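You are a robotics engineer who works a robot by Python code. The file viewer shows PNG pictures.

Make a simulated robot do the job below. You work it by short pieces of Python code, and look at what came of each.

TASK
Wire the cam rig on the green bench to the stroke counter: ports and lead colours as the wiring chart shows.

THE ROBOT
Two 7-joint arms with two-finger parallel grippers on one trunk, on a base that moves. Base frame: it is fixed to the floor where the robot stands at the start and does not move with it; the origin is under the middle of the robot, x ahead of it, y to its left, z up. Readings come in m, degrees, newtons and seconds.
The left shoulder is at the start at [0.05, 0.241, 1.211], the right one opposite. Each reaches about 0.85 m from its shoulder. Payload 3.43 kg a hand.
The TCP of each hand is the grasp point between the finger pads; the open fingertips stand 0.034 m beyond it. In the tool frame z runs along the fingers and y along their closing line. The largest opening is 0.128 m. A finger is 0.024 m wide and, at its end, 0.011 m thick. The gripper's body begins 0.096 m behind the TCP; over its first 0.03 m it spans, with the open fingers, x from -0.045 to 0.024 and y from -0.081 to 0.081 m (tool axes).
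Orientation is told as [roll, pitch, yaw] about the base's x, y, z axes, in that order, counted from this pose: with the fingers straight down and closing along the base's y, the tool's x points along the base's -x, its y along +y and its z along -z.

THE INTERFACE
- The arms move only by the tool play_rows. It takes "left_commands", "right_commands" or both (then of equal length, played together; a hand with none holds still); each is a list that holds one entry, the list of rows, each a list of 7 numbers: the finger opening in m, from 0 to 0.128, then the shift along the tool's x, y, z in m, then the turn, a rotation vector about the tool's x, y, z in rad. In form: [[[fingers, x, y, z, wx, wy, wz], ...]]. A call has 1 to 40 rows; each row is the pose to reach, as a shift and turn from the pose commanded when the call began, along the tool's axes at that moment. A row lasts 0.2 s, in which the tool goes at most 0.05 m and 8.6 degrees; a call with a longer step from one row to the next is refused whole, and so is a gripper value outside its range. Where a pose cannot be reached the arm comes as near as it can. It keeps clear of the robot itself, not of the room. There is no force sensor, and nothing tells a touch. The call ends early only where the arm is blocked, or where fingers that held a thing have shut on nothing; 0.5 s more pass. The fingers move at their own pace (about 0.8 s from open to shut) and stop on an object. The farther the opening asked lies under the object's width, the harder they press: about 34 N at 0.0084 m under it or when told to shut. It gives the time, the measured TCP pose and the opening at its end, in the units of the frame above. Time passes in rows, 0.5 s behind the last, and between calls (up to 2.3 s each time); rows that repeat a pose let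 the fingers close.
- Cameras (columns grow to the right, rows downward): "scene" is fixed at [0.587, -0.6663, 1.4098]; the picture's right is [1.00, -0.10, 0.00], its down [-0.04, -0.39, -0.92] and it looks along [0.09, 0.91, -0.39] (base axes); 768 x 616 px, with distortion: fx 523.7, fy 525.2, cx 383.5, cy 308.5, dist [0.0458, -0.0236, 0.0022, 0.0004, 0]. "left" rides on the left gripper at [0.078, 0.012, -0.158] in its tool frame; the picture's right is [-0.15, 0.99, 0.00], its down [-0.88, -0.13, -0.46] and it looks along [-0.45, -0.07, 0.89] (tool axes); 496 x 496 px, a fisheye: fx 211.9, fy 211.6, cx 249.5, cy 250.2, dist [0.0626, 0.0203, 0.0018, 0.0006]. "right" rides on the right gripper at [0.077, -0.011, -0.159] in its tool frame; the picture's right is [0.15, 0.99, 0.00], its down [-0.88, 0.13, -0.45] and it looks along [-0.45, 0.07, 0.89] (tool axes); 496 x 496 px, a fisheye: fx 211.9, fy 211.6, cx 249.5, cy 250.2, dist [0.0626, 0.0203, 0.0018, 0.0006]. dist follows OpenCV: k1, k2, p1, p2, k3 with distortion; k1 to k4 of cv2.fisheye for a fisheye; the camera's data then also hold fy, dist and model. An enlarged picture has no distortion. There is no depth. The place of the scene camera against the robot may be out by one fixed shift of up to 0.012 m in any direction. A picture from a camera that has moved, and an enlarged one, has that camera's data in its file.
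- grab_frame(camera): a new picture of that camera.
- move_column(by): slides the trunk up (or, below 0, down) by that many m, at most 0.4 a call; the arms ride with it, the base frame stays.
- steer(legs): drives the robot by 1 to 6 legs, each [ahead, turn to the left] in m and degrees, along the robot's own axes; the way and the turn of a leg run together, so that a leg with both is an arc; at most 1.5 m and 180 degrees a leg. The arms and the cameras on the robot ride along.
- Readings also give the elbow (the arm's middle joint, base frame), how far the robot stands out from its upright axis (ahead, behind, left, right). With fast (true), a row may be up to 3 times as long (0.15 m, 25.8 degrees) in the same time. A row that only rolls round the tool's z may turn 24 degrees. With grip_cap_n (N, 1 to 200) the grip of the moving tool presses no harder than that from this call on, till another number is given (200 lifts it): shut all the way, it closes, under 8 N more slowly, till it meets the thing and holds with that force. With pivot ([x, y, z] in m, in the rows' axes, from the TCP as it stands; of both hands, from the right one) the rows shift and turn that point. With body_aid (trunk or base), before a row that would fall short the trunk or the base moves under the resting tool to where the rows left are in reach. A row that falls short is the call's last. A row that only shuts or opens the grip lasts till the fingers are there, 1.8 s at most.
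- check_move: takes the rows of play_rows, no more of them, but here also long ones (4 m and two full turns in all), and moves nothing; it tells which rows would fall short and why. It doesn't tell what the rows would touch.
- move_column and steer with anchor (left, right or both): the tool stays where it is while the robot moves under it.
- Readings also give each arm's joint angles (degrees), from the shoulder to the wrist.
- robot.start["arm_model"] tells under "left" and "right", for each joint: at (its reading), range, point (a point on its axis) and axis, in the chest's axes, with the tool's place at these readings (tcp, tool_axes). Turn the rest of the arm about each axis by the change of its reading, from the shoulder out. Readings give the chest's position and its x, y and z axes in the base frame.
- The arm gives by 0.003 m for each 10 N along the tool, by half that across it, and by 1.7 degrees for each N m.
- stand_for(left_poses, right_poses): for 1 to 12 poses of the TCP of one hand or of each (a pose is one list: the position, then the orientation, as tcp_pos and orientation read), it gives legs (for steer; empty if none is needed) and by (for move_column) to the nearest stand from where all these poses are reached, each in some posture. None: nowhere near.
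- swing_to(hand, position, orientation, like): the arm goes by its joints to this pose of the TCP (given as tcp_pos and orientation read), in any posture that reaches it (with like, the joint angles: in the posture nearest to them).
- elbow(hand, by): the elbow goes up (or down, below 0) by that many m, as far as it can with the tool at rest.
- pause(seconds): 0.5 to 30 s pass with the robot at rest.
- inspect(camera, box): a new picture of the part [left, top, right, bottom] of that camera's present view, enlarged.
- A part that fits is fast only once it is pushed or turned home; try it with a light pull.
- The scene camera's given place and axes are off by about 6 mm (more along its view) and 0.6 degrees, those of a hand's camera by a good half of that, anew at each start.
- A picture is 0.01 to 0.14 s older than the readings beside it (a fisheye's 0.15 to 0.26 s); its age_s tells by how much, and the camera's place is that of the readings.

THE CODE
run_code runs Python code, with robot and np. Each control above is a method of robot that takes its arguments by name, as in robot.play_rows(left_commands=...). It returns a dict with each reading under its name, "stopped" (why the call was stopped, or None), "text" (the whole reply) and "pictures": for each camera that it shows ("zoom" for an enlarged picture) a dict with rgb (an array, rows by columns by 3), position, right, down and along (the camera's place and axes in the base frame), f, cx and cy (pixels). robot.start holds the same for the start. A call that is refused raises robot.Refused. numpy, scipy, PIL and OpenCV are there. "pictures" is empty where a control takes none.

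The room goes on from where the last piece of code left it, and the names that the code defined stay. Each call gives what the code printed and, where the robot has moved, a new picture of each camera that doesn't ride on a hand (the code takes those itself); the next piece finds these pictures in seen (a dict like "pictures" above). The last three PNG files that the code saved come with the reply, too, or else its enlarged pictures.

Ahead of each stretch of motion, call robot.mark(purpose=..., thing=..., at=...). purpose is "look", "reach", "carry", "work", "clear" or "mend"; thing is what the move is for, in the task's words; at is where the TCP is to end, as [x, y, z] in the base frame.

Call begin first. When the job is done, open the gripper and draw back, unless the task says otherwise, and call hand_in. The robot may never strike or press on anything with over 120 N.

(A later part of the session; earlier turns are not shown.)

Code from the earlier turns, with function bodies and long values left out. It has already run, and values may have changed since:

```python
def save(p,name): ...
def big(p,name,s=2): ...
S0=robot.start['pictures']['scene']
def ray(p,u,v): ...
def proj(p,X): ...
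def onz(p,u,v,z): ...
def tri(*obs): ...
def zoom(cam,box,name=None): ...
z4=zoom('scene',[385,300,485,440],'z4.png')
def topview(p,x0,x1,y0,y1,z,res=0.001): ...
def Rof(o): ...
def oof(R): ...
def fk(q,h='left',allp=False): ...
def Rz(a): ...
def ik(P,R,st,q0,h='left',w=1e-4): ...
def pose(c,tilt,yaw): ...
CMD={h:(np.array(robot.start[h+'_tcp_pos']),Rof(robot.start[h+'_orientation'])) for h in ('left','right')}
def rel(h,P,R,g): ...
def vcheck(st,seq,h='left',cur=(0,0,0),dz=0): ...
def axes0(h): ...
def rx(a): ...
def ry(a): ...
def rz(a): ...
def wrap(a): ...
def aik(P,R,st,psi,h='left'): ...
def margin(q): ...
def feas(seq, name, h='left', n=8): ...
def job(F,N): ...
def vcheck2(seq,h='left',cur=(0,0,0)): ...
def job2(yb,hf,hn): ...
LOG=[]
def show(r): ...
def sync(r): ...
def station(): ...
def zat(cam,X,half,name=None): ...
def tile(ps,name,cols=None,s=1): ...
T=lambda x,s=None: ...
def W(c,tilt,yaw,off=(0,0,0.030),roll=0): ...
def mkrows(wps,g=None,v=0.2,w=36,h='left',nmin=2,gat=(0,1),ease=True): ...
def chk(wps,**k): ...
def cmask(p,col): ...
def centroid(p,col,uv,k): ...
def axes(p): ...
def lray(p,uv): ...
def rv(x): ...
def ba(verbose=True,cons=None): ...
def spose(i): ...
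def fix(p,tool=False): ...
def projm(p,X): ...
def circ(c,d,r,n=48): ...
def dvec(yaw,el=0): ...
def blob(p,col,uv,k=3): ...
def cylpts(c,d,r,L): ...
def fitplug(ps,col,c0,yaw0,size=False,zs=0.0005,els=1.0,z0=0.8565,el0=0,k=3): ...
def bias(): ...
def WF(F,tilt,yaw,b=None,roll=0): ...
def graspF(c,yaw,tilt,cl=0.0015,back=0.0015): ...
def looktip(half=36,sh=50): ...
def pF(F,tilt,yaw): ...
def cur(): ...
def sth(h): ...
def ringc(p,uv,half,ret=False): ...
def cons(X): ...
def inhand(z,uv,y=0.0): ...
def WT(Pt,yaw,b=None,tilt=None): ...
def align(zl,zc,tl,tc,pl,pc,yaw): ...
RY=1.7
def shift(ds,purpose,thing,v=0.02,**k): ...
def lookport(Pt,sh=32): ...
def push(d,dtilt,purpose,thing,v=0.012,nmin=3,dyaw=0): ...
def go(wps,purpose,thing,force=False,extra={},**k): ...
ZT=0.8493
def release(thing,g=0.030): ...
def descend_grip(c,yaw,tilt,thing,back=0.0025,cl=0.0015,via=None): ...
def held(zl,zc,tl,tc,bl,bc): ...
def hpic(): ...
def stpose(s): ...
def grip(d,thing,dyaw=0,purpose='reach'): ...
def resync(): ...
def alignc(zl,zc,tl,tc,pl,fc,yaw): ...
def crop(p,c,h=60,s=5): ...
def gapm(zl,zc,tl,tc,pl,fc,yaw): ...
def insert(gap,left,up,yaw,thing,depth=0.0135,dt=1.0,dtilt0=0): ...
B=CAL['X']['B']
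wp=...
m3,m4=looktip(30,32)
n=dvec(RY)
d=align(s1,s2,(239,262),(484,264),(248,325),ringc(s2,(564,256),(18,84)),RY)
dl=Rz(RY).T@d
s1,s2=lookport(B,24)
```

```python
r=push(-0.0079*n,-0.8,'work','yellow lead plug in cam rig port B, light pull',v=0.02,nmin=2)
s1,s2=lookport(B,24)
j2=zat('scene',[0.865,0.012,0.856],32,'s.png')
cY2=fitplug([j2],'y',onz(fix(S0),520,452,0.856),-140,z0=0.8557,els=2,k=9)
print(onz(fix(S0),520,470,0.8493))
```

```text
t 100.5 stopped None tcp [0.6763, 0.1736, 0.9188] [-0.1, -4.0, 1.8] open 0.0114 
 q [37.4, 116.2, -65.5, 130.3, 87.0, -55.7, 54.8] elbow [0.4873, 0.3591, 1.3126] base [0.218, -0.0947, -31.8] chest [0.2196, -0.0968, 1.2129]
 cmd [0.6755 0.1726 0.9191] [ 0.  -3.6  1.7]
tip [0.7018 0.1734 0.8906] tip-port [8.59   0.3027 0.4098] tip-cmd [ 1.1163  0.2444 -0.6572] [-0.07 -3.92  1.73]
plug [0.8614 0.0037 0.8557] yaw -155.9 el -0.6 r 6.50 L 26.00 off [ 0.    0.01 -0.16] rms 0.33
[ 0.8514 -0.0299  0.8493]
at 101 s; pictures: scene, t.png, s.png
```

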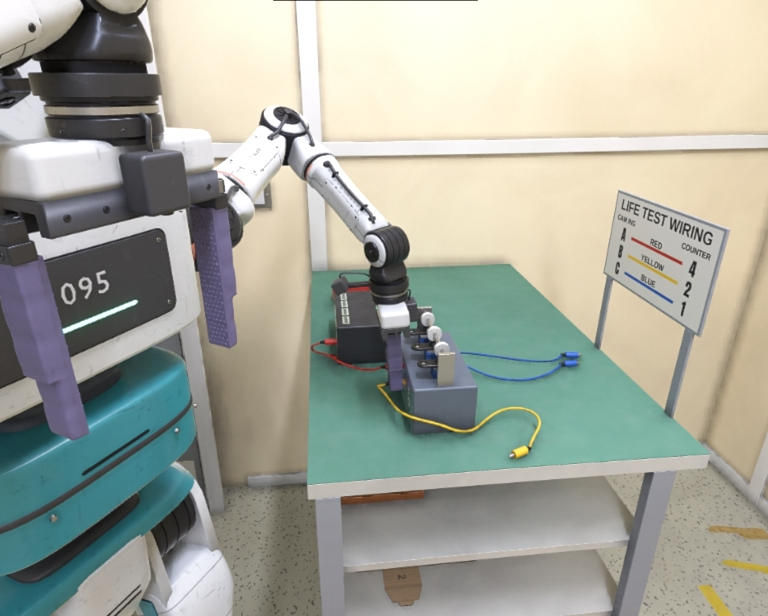

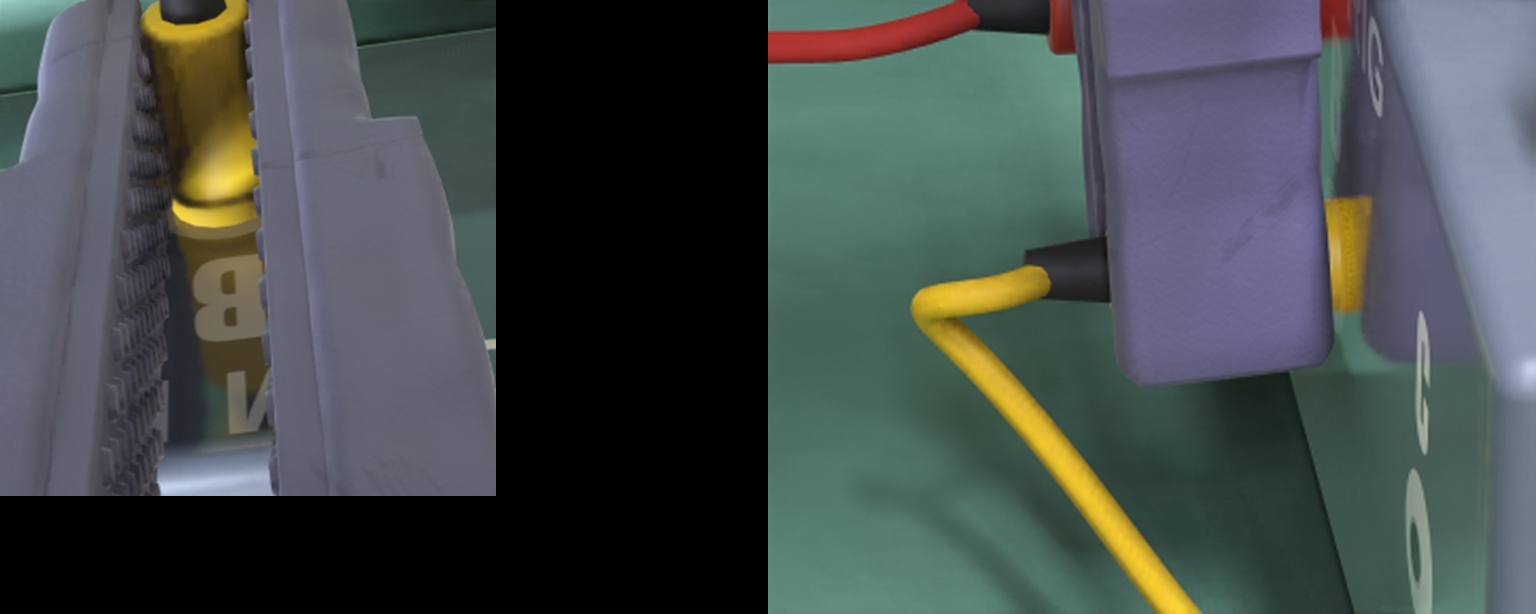

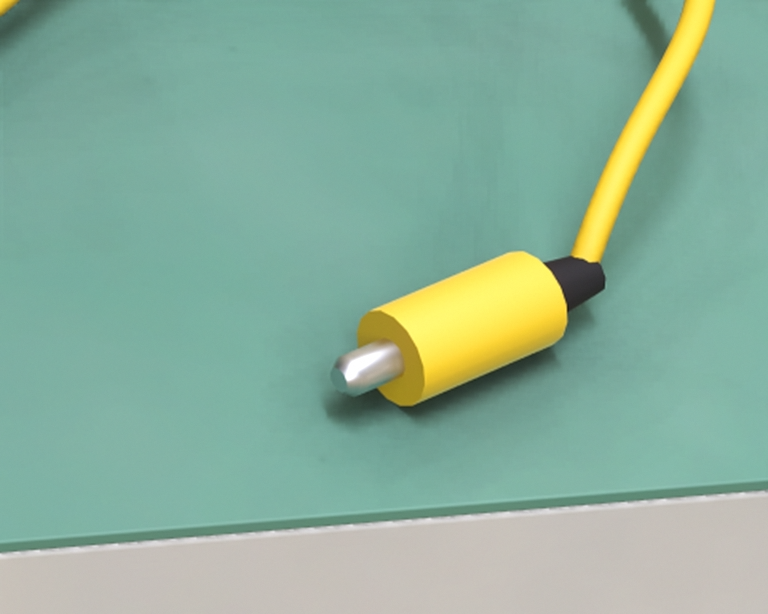

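```python
r=release('yellow lead plug in port B')
F=graspF(cY2[0],-156,4,back=0.002)
r=go([WF([0.672,0.171,0.925],4,0),WF([0.668,0.065,0.95],3,-50),WF([0.76,0.012,0.94],3,-110),WF(F+[0,0,0.028],4,-156)],'reach','yellow lead, other plug',v=0.16,w=40)
k1,k2=looktip(48,50);big(LOG[-1]['pic'],'l.png');zat('scene',B-[0.01,0,0],40,'s.png')
c,yw,el=fitplug([k1,j2],'y',cY2[0],-156,z0=0.8557,els=3,k=5)
```

```text
t 101.5 stopped None tcp [0.6741, 0.1741, 0.9188] [0.0, -3.3, 1.8] open 0.0295 
 q [37.4, 116.2, -65.3, 130.2, 87.7, -56.2, 54.4] elbow [0.482, 0.3564, 1.3146] base [0.2176, -0.0947, -31.8] chest [0.2173, -0.0973, 1.2119]
 cmd [0.6755 0.1726 0.9191] [ 0.  -3.6  1.7]
t 106.5 stopped None tcp [0.8646, 0.0058, 0.9127] [-0.3, -3.8, -156.1] open 0.0295 
 q [54.5, 56.6, -47.0, 78.0, 72.6, -99.0, -110.7] elbow [0.6549, 0.2111, 1.1197] base [0.2178, -0.0947, -31.8] chest [0.2186, -0.0975, 1.2108]
 cmd [0.8654 0.0054 0.9136] [   0.   -4. -156.]
F [0.862  0.0051 0.8789] [  -0.25   -3.81 -156.09] bias [-0.0012  0.0006 -0.0008]
plug [0.8624 0.0026 0.8557] yaw -155.6 el -0.3 r 6.50 L 26.00 off [ 0.01 -0.01 -0.42 -1.37 -0.57 -0.07] rms 0.36
at 107 s; pictures: scene, t.png, l.png, s.png
```

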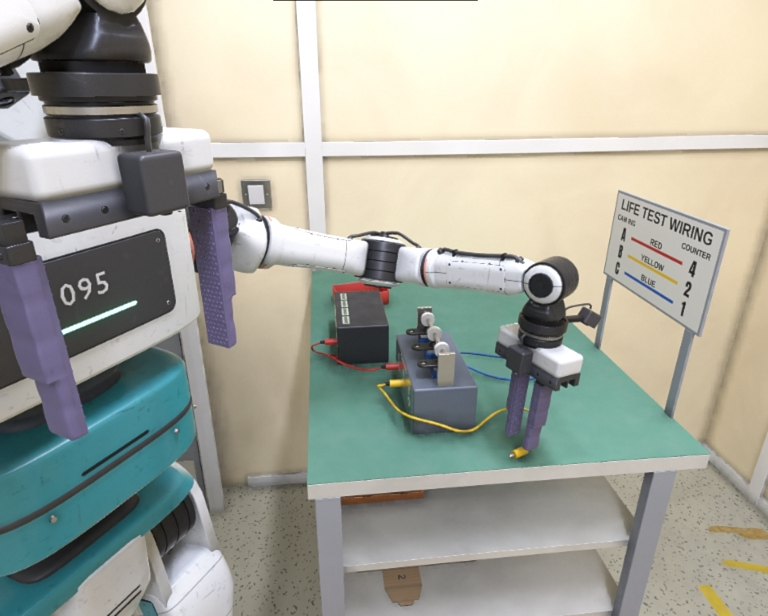

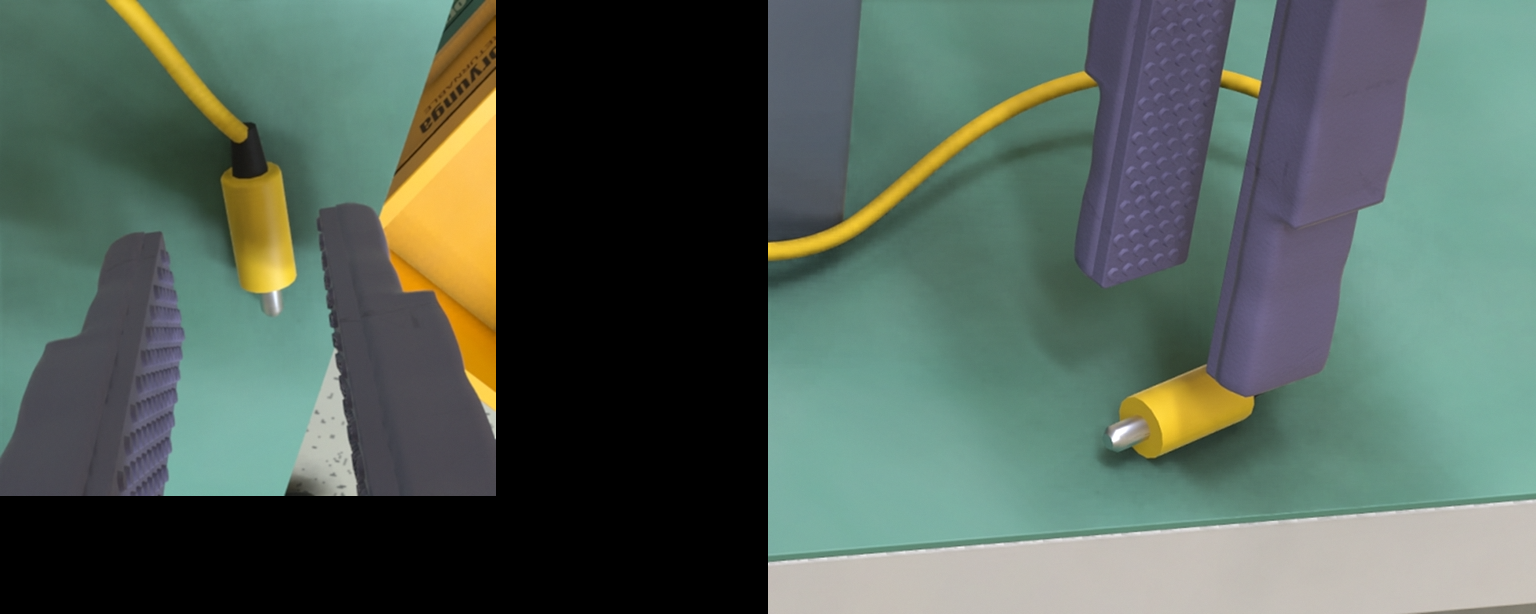

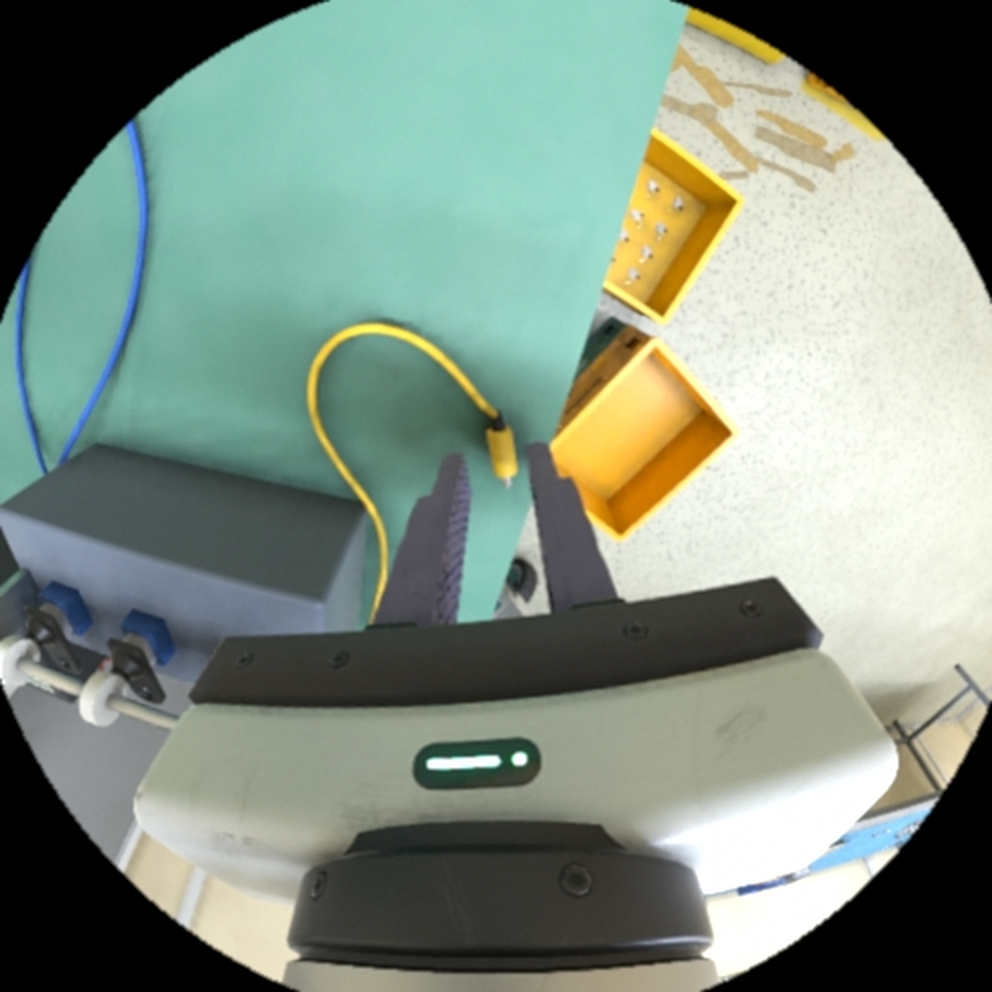

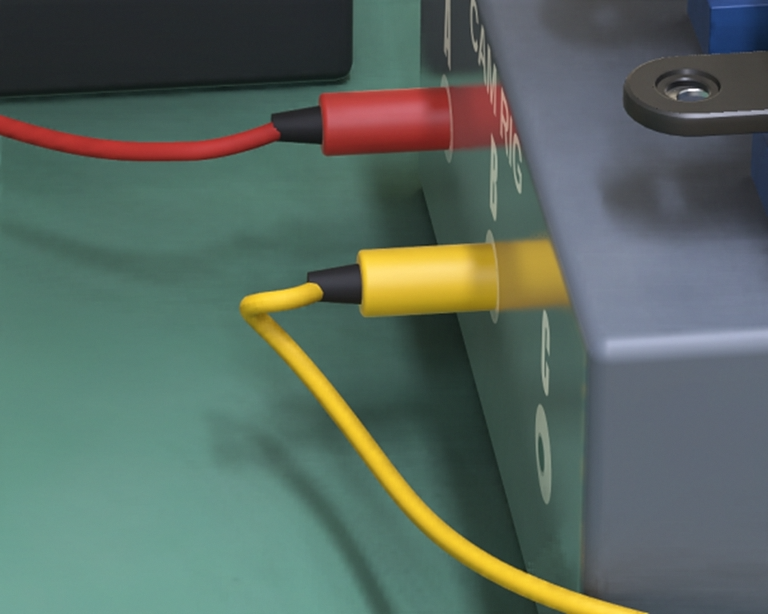

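```python
r=descend_grip([0.862,0.003,0.8557],-155.7,4,'yellow lead, other plug',back=0.0025,cl=0.0008)
assert 0.0105<r['left_opening']<0.0125
wp=[WF([0.857,0.003,0.89],4,-152),WF([0.77,0.005,0.94],4,-105),WF([0.67,0.04,0.96],4,-55),WF([0.645,0.15,0.96],4,-21)]
r=go(wp,'carry','yellow lead, other plug',v=0.12,w=38)
m3,m4=looktip(30,32);big(LOG[-1]['pic'],'l.png');zoom('scene',[300,320,560,490],'s.png')
for hn in (-14,-11,-8):
    N=sth(hn);print(hn,vcheck2([('',pF([0.52,0.37,0.95],4,0),N),('',pF([0.53,0.44,0.886],4,1.2),N),('',pF([0.562,0.44,0.886],5,1.2),N),('',pF([0.54,0.44,1.0],4,1.2),N)],cur=cur()))
```

```text
t 108.5 stopped None tcp [0.8666, 0.0041, 0.886] [-0.1, -4.0, -155.7] open 0.0115 
 q [52.6, 55.2, -47.7, 75.4, 71.3, -95.8, -111.4] elbow [0.6546, 0.204, 1.1061] base [0.2178, -0.0947, -31.8] chest [0.2185, -0.0974, 1.2108]
 cmd [0.8676 0.0044 0.8856] [   0.    -4.  -155.7]
F wanted [0.8643 0.004  0.8509]
t 113.4 stopped None tcp [0.6447, 0.142, 0.9943] [-1.4, -5.4, -21.8] open 0.0114 
 q [44.6, 126.2, -56.8, 139.3, 101.2, -62.2, 29.1] elbow [0.4301, 0.3618, 1.3423] base [0.2177, -0.0948, -31.8] chest [0.2188, -0.0993, 1.2105]
 cmd [0.6428 0.1508 0.9939] [  0.  -4. -21.]
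F [0.6475 0.1396 0.9606] [ -1.38  -5.25 -21.78] bias [ 0.0025 -0.0104  0.0006]
-14 every row is in reach
-11 every row is in reach
-8 every row is in reach
at 113 s; pictures: scene, t.png, l.png, s.png
```

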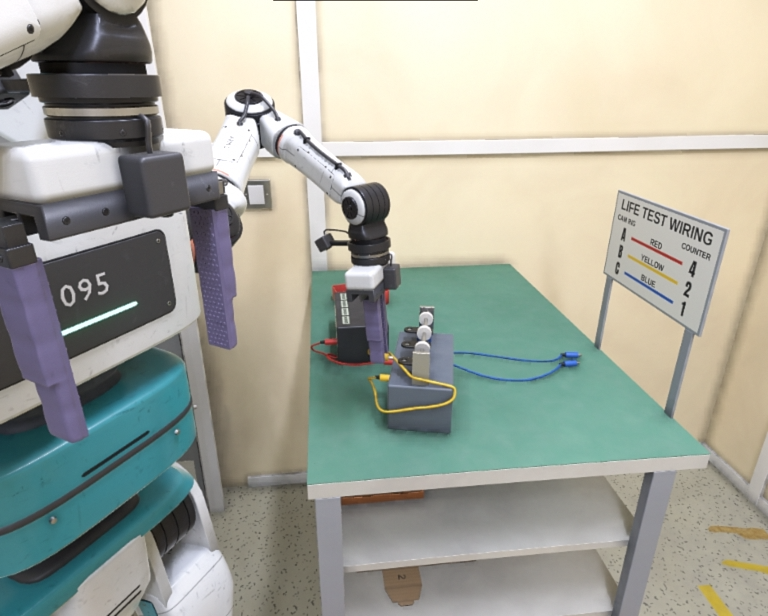

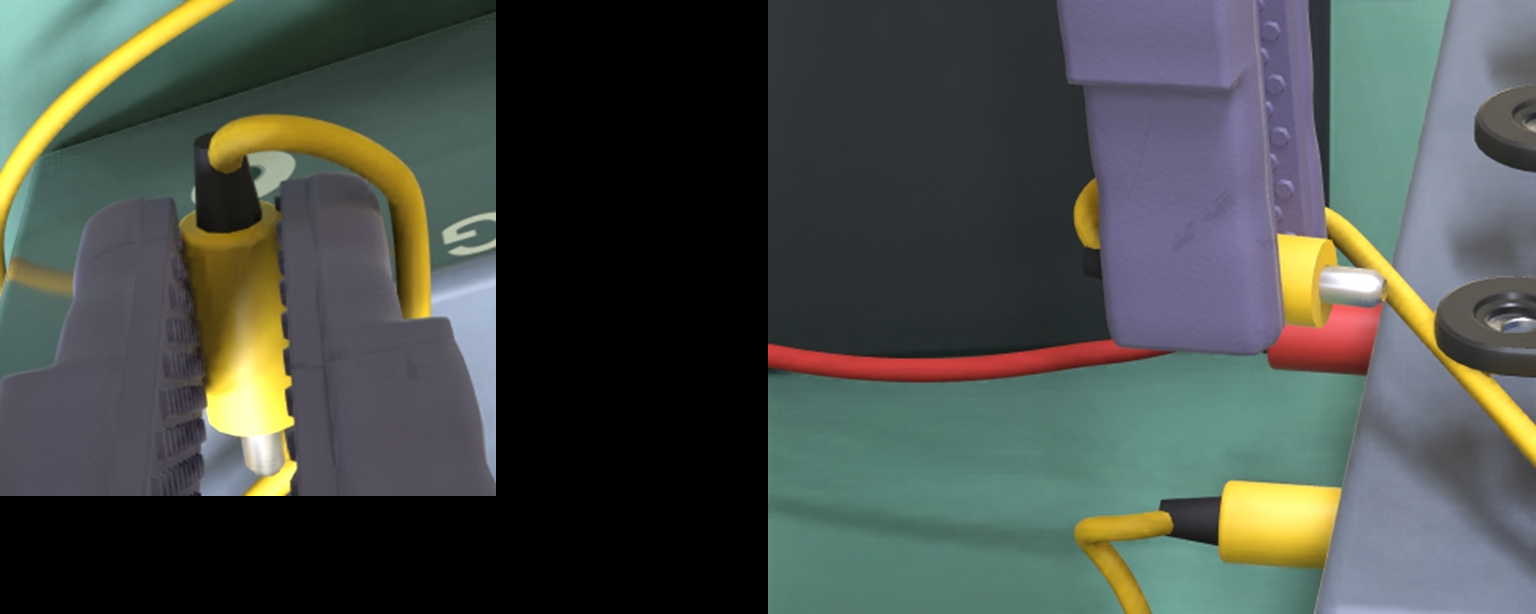

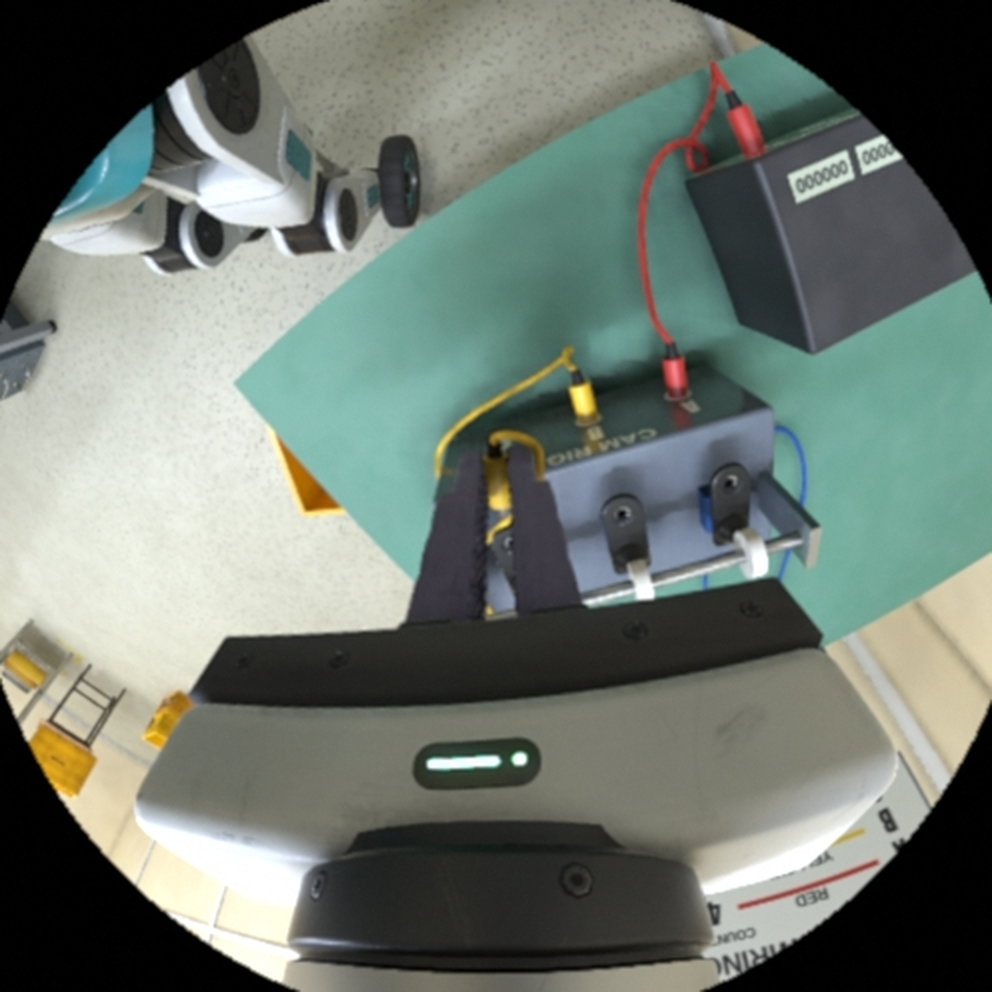

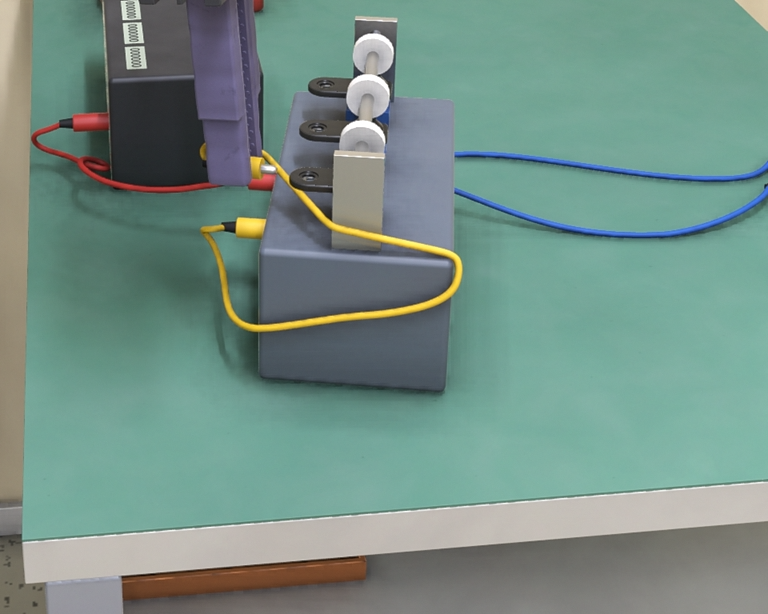

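```python
t1=zoom('scene',[360,325,480,440]);t1['cam']='scene';t1['st']=len(LOG)-1;save(t1,'s.png')
t2=zoom('left',[260,160,400,300]);t2.update(cam='left',st=len(LOG)-1);tile([t2],'t.png',s=2)
S=dict(seen['scene']);S['cam']='scene'
f=fix(S);c1_,c2_=onz(f,390,428,ZT),onz(f,451,433,ZT);print(c1_,c2_,np.degrees(np.arctan2(*(c2_-c1_)[[1,0]])))
o1_,o2_=onz(fix(z4),285,589,ZT),onz(fix(z4),556,571,ZT);print(o1_,o2_)
print([onz(fix(z4),u,v,0.9393) for u,v in ((289,393),(571,378),(213,154),(447,141))])
```

```text
[0.6604 0.0931 0.8493] [0.7637 0.0701 0.8493] -12.562741310683071
[0.6973 0.0723 0.8493] [0.8056 0.0742 0.8493]
[array([0.6967, 0.0716, 0.9393]), array([0.8046, 0.0725, 0.9393]), array([0.6908, 0.2735, 0.9393]), array([0.7993, 0.2772, 0.9393])]
at 113 s; pictures: s.png, t.png
```

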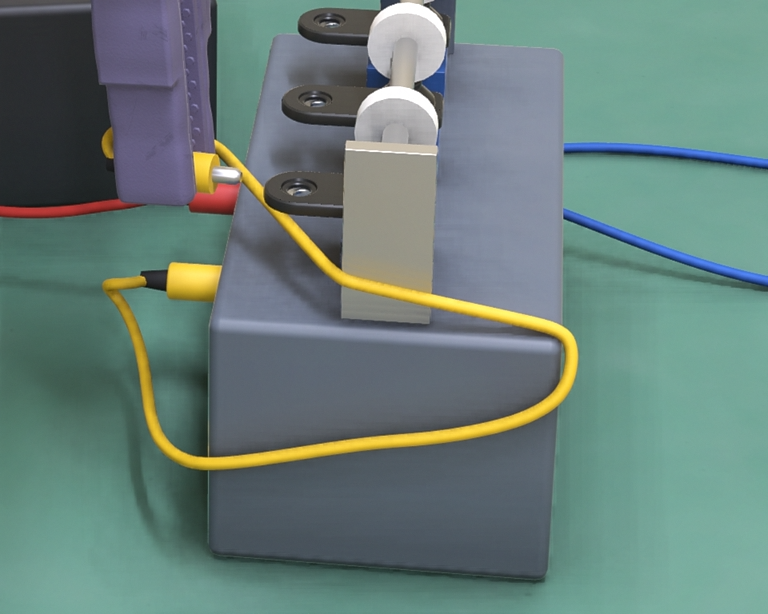

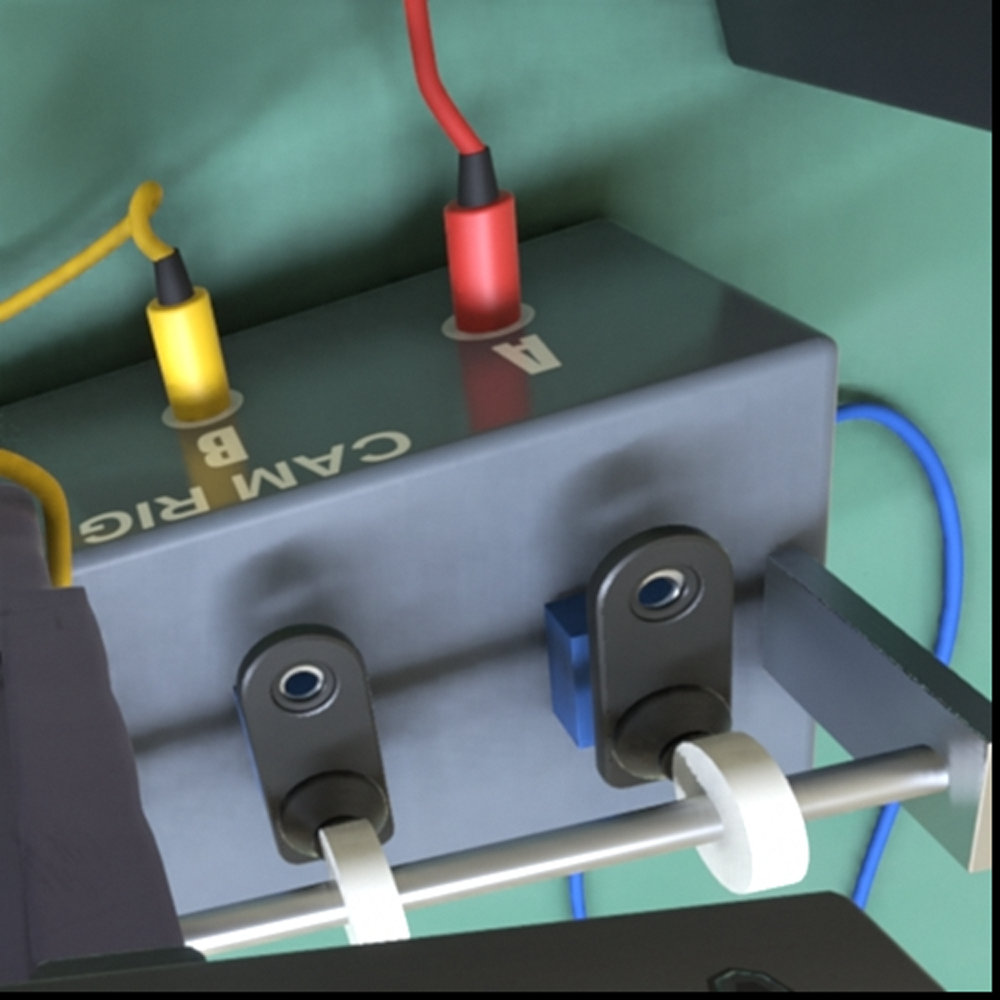

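```python
wp=[WF([0.646,0.06,0.965],4,-38),WF([0.72,-0.015,0.96],4,-75),WF([0.815,-0.095,0.94],4,-90)]
r=go(wp,'mend','yellow lead, caught on the cam rig',v=0.1,w=30)
station();big(LOG[-1]['pic'],'l.png');zoom('scene',[320,320,580,520],'s.png');m3=zat('left',T([0,0,0.034]),30,'t.png')
```

```text
t 117.7 stopped None tcp [0.814, -0.0918, 0.9732] [-0.1, -3.8, -90.2] open 0.0115 
 q [61.7, 50.5, -49.5, 91.6, 73.9, -104.2, -25.6] elbow [0.6707, 0.1739, 1.1242] base [0.2178, -0.0947, -31.8] chest [0.2174, -0.0969, 1.211]
 cmd [ 0.815  -0.0926  0.9739] [  0.  -4. -90.]
at 118 s; pictures: scene, l.png, s.png, t.png
```

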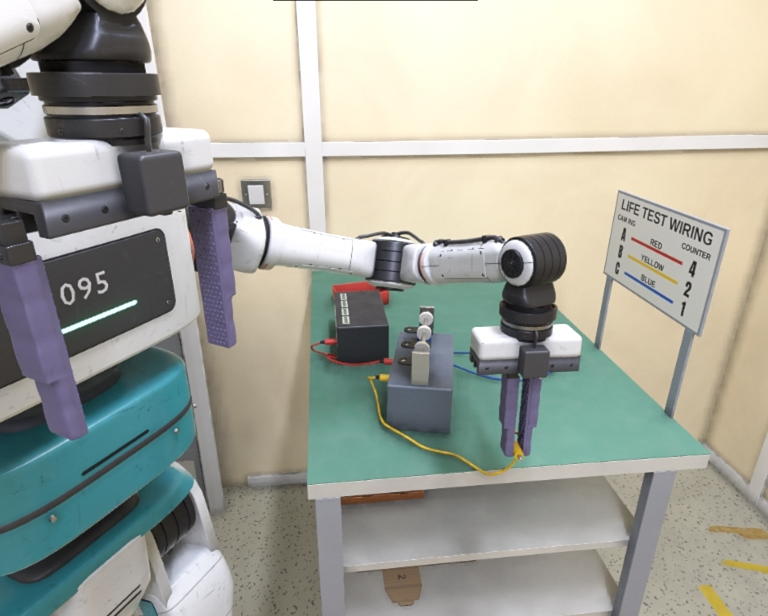

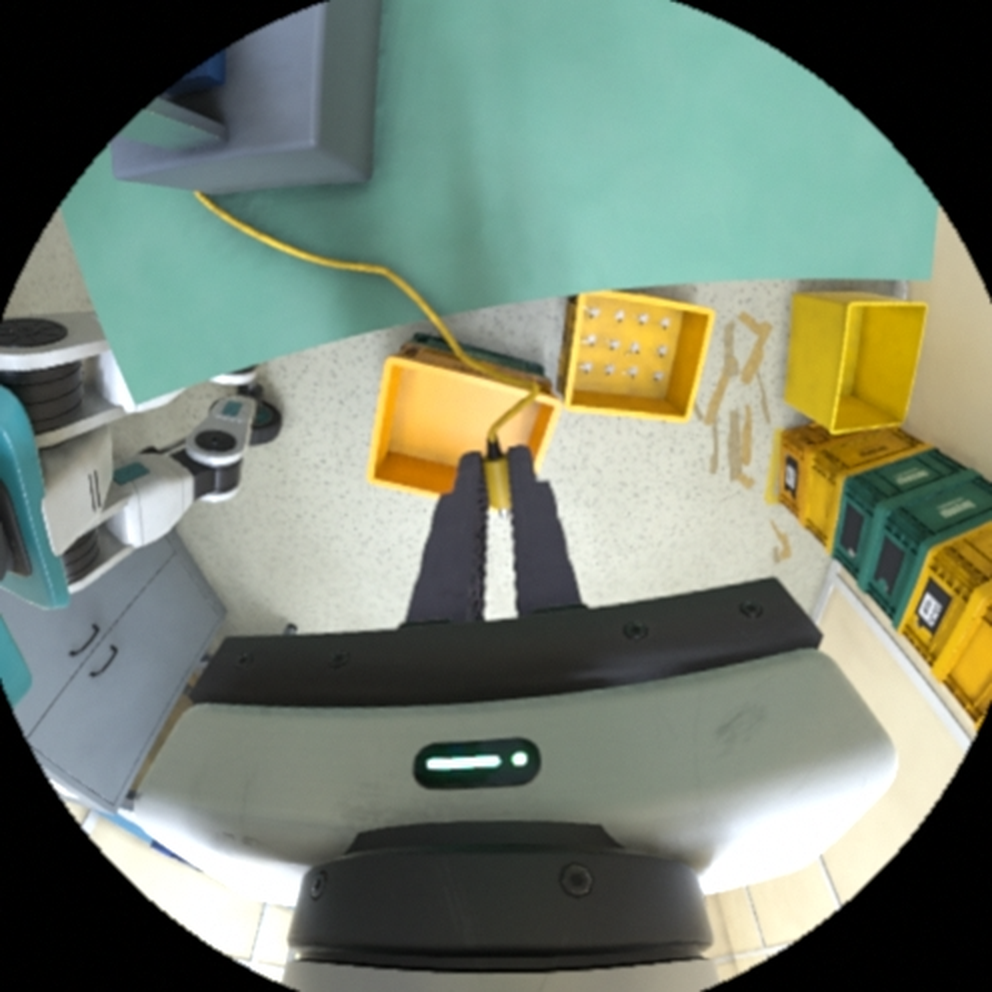

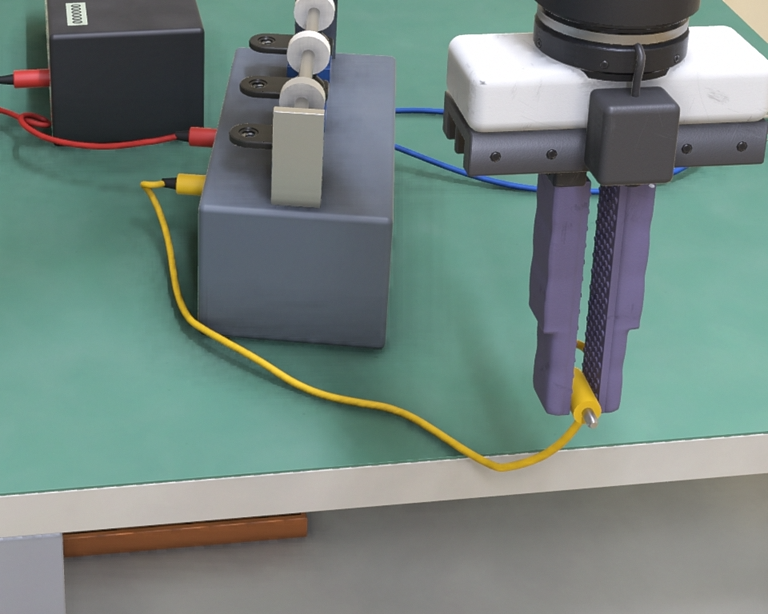

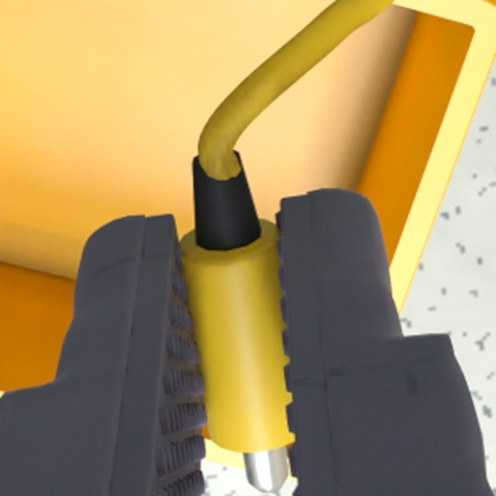

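```python
wp=[WF([0.69,-0.10,0.99],4,-70),WF([0.615,-0.01,1.11],4,-42),WF([0.605,0.09,1.17],4,-22)]
r=go(wp,'carry','yellow lead, other plug',v=0.12,w=30)
m3,m4=looktip(30,32);big(LOG[-1]['pic'],'l.png');zoom('scene',[250,210,550,450],'s.png')
```

```text
Traceback (most recent call last):
  File "code70", line 3, in <module>
    r=go(wp,'carry','yellow lead, other plug',v=0.12,w=30)
  File "code31", line 9, in go
    if 'every row' not in c and not force: raise RuntimeError(c)
                                           ^^^^^^^^^^^^^^^^^^^^^
RuntimeError: left hand would fall short: row 18, 19, 20 (row 18: joint 1, 6 at its end (1 is at the shoulder); short by 0.018 m and 3.0 degrees; another posture of the arm reaches the last pose; with body_aid the robot looks for a place from which the rows are in reach)
at 118 s; pictures: scene
```

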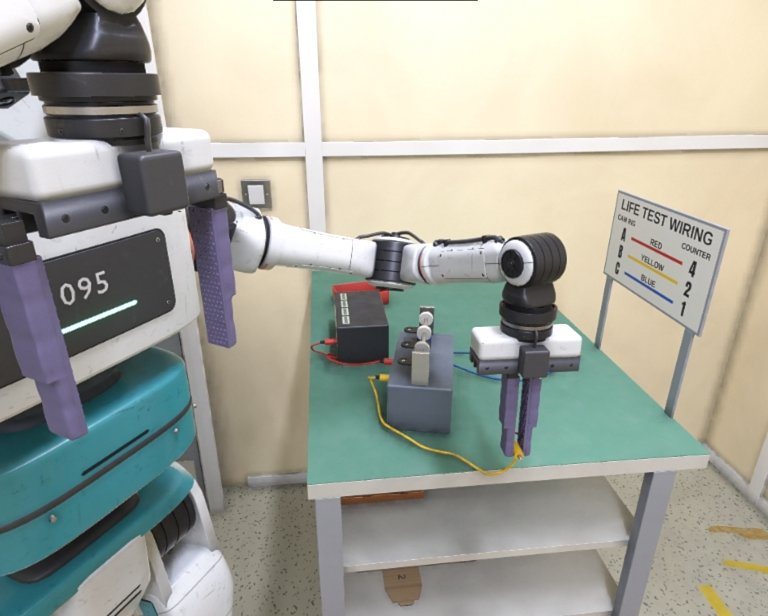

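```python
M=sth(-31.8)
for hn in (-12,-9):
  for tl in (4,15):
    N=sth(hn);C=Rz(hn+31.8);c0=np.r_[cur()[:2],0];Fa=np.array([0.655,-0.06,1.08]);Fh=C@(Fa-c0)+c0
    seq=[('',pF([0.72,-0.10,0.99],4,-75),M),('',pF(Fa,tl,-50),M),('',pF([0.56,0.24,1.10],tl,-10),N),('',pF([0.515,0.39,1.0],4,0),N),('',pF([0.53,0.44,0.886],4,1.2),N),('',pF([0.562,0.44,0.886],5,1.2),N),('',pF([0.54,0.44,1.0],4,1.2),N)]
    print(hn,tl,Fh,vcheck2(seq,cur=cur()))
```

```text
-12 4 [0.6166 0.0861 1.08  ] every row is in reach
-12 15 [0.6166 0.0861 1.08  ] every row is in reach
-9 4 [0.6065 0.1067 1.08  ] every row is in reach
-9 15 [0.6065 0.1067 1.08  ] every row is in reach
at 118 s; pictures: scene
```

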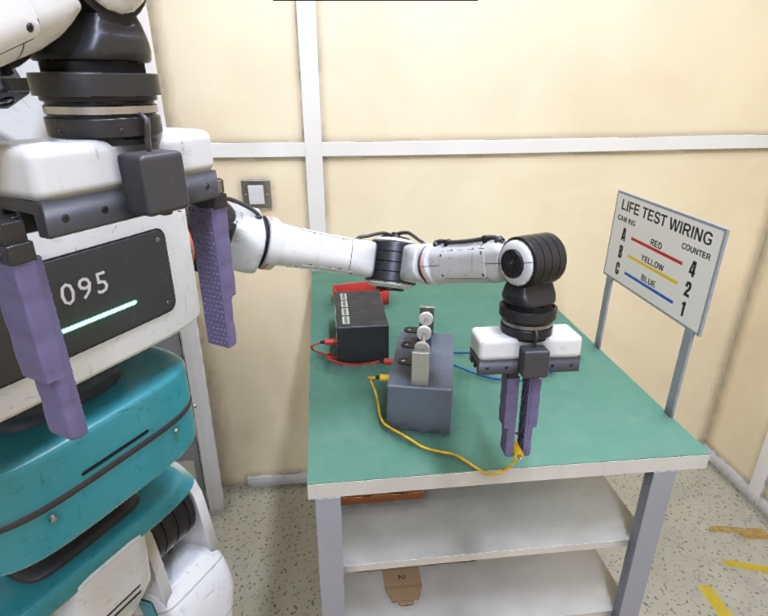

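```python
r=go([WF([0.72,-0.10,0.99],4,-75),WF([0.655,-0.06,1.08],6,-45)],'carry','yellow lead, other plug',v=0.12,w=30)
zoom('scene',[250,250,550,490],'s0.png')
assert np.linalg.norm(CMD['left'][0]-r['left_tcp_pos'])<0.004
robot.mark(purpose='carry',thing='yellow lead, other plug',at=[0.61,0.10,1.114])
r=robot.steer(legs=[[0,21.5]]);sync(r);show(r)
m3,m4=looktip(30,32);resync();big(LOG[-1]['pic'],'l.png');zoom('scene',[250,230,530,454],'s.png')
```

```text
t 120.4 stopped None tcp [0.6527, -0.056, 1.1135] [-0.2, -5.7, -45.1] open 0.0115 
 q [91.4, 65.0, -61.5, 127.2, 104.8, -109.3, 51.6] elbow [0.6576, 0.2335, 1.2266] base [0.2178, -0.0947, -31.8] chest [0.2175, -0.0969, 1.2115]
 cmd [ 0.6525 -0.0575  1.1138] [  0.  -6. -45.]
t 122.3 stopped None tcp [0.6047, 0.1062, 1.1136] [0.1, -6.0, -22.6] open 0.0115 
 q [91.5, 64.9, -61.5, 127.5, 104.6, -109.3, 52.2] elbow [0.5003, 0.3746, 1.2266] base [0.2181, -0.0999, -9.7] chest [0.2175, -0.0968, 1.2115]
 cmd [0.6047 0.1062 1.1136] [  0.1  -6.  -22.6]
F [0.6073 0.1044 1.0797] [  0.11  -5.96 -22.57] bias [-0.0007 -0.0005 -0.    ]
at 122 s; pictures: scene, t.png, l.png, s.png
```

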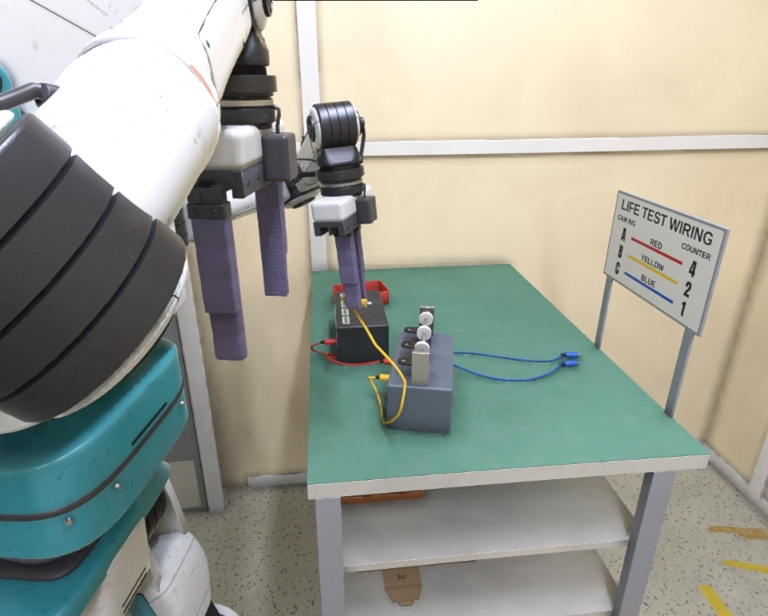

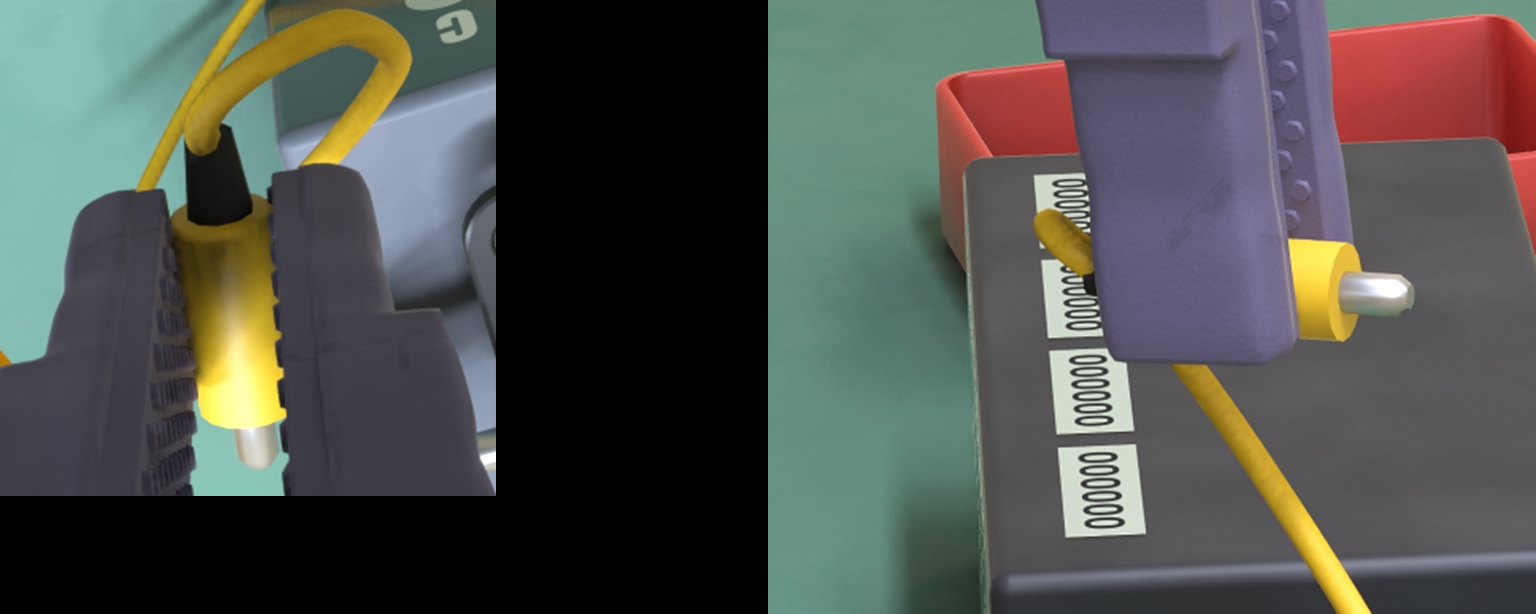

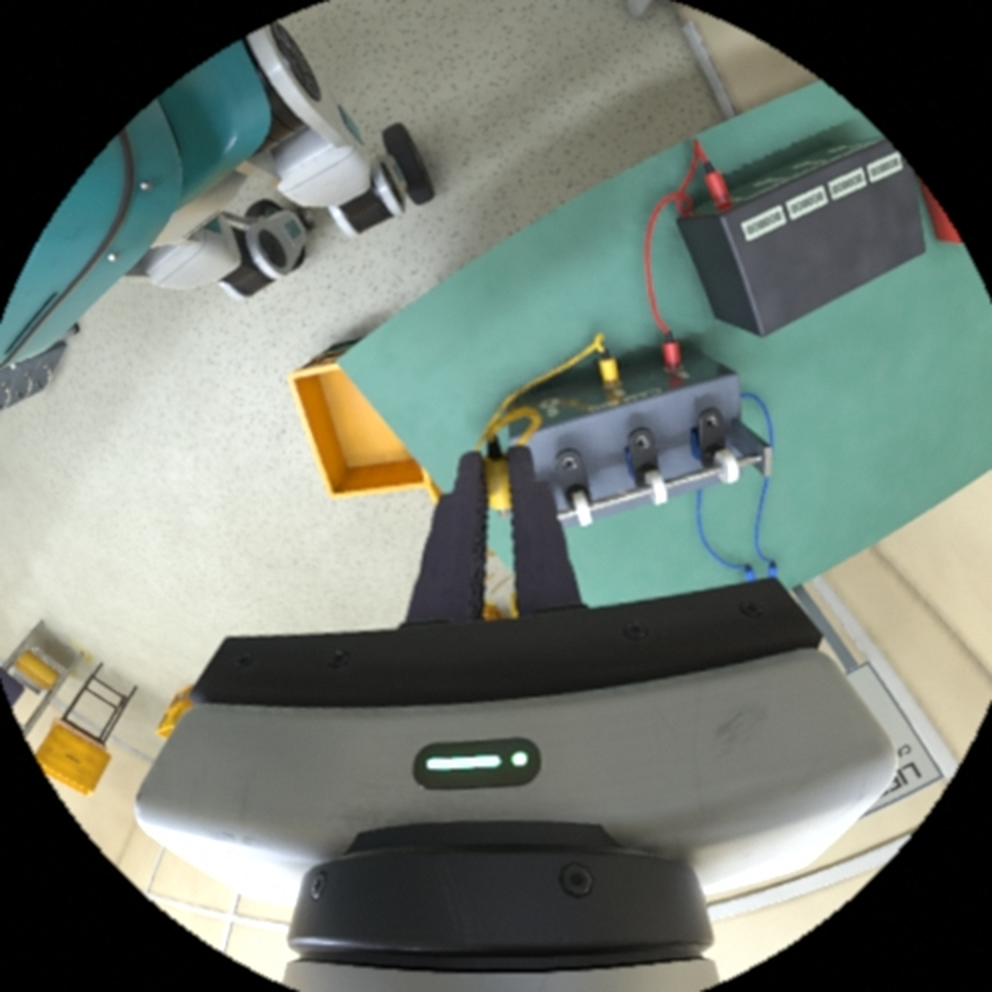

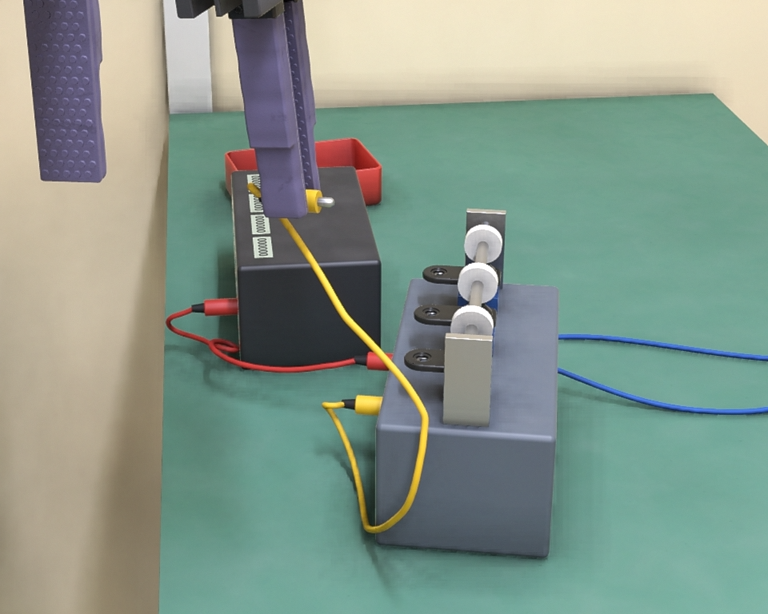

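```python
TIP,TILT=held(m3,m4,(260,463),(641,296),(208,135),(322,272))
wp=[WF([0.56,0.14,1.115],6,-15),WF([0.535,0.235,1.11],5,-5)]
print(chk(wp+[WF([0.515,0.39,1.0],4,0),WF([0.53,0.44,0.886],3,1.2),WF([0.562,0.44,0.886],4,1.2)],v=0.1))
r=go(wp,'carry','yellow lead, other plug',v=0.1)
station();big(LOG[-1]['pic'],'l.png');zoom('scene',[250,230,530,454],'s.png')
```

```text
tip [-0.0254 -0.0003  0.0306] [0.0002, 0.0002] boot [0.0196 0.0001 0.0284] [0.0002, 0.0002] len 0.0451 tilt needed 2.8 yaw -0.5
(28, 'left hand would fall short: row 9, 10, 11, 12, 13, 14, 15, 16, 17 (row 9: joint 6 at its end (1 is at the shoulder); short by 0.018 m and 2.0 degrees; another posture of the arm reaches the last pose; with body_aid the robot looks for a place from which the rows are in reach)')
Traceback (most recent call last):
  File "code73", line 5, in <module>
    r=go(wp,'carry','yellow lead, other plug',v=0.1)
  File "code31", line 9, in go
    if 'every row' not in c and not force: raise RuntimeError(c)
                                           ^^^^^^^^^^^^^^^^^^^^^
RuntimeError: left hand would fall short: row 9, 10, 11 (row 9: joint 6 at its end (1 is at the shoulder); short by 0.01 m and 1.0 degrees; another posture of the arm reaches the last pose; with body_aid the robot looks for a place from which the rows are in reach)
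at 122 s; pictures: scene
```

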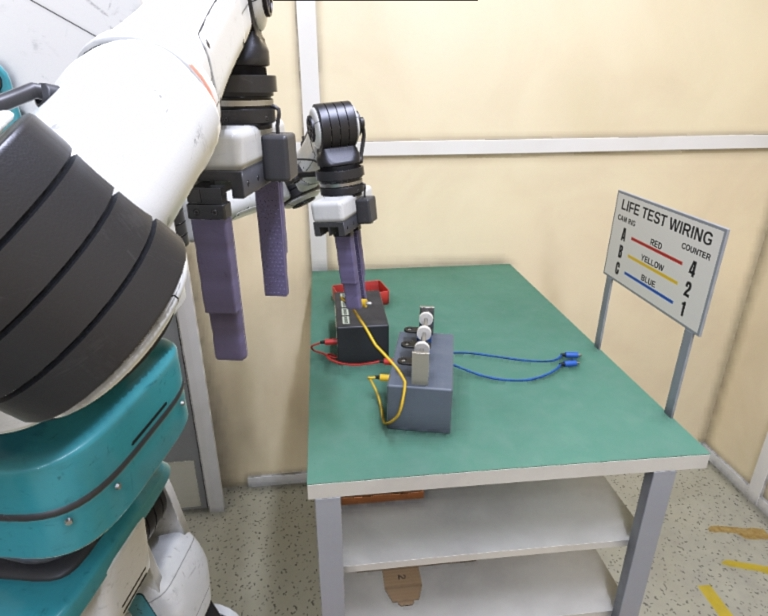

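```python
tail=[WF([0.515,0.39,0.98],4,0),WF([0.53,0.44,0.886],3,1.2),WF([0.562,0.44,0.886],4,1.2)]
for z1,z2_ in ((1.10,1.08),(1.08,1.06),(1.07,1.03)):
    for x1,x2 in ((0.555,0.53),(0.565,0.55)):
        for tl in (0,6):
            wp=[WF([x1,0.14,z1],tl,-15),WF([x2,0.235,z2_],tl,-5)];print(z1,x1,tl,chk(wp+tail,v=0.1)[1][:130])
```

```text
1.1 0.555 0 every row is in reach
1.1 0.555 6 every row is in reach
1.1 0.565 0 every row is in reach
1.1 0.565 6 every row is in reach
1.08 0.555 0 every row is in reach
1.08 0.555 6 every row is in reach
1.08 0.565 0 every row is in reach
1.08 0.565 6 every row is in reach
1.07 0.555 0 every row is in reach
1.07 0.555 6 every row is in reach
1.07 0.565 0 every row is in reach
1.07 0.565 6 every row is in reach
at 122 s; pictures: scene
```

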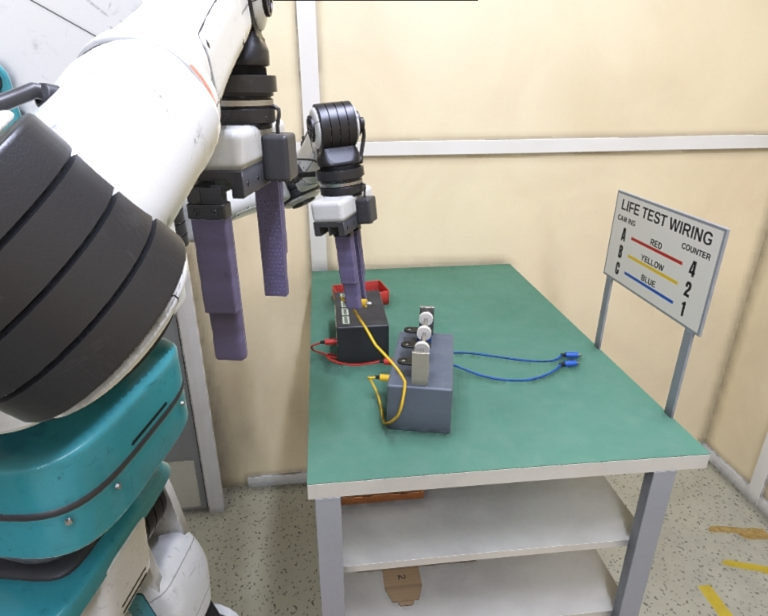

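```python
r=go([WF([0.555,0.135,1.10],4,-15),WF([0.53,0.225,1.08],4,-5)],'carry','yellow lead, other plug',v=0.1)
station();big(LOG[-1]['pic'],'l.png');zoom('scene',[250,230,530,454],'s.png')
```

```text
t 124.7 stopped None tcp [0.5292, 0.2239, 1.1129] [0.2, -3.9, -5.2] open 0.0115 
 q [95.5, 95.8, -60.6, 136.6, 113.1, -111.2, 49.6] elbow [0.3474, 0.4405, 1.2186] base [0.2181, -0.0999, -9.7] chest [0.2176, -0.0969, 1.2108]
 cmd [0.5276 0.2252 1.1139] [-0. -4. -5.]
at 125 s; pictures: scene, l.png, s.png
```

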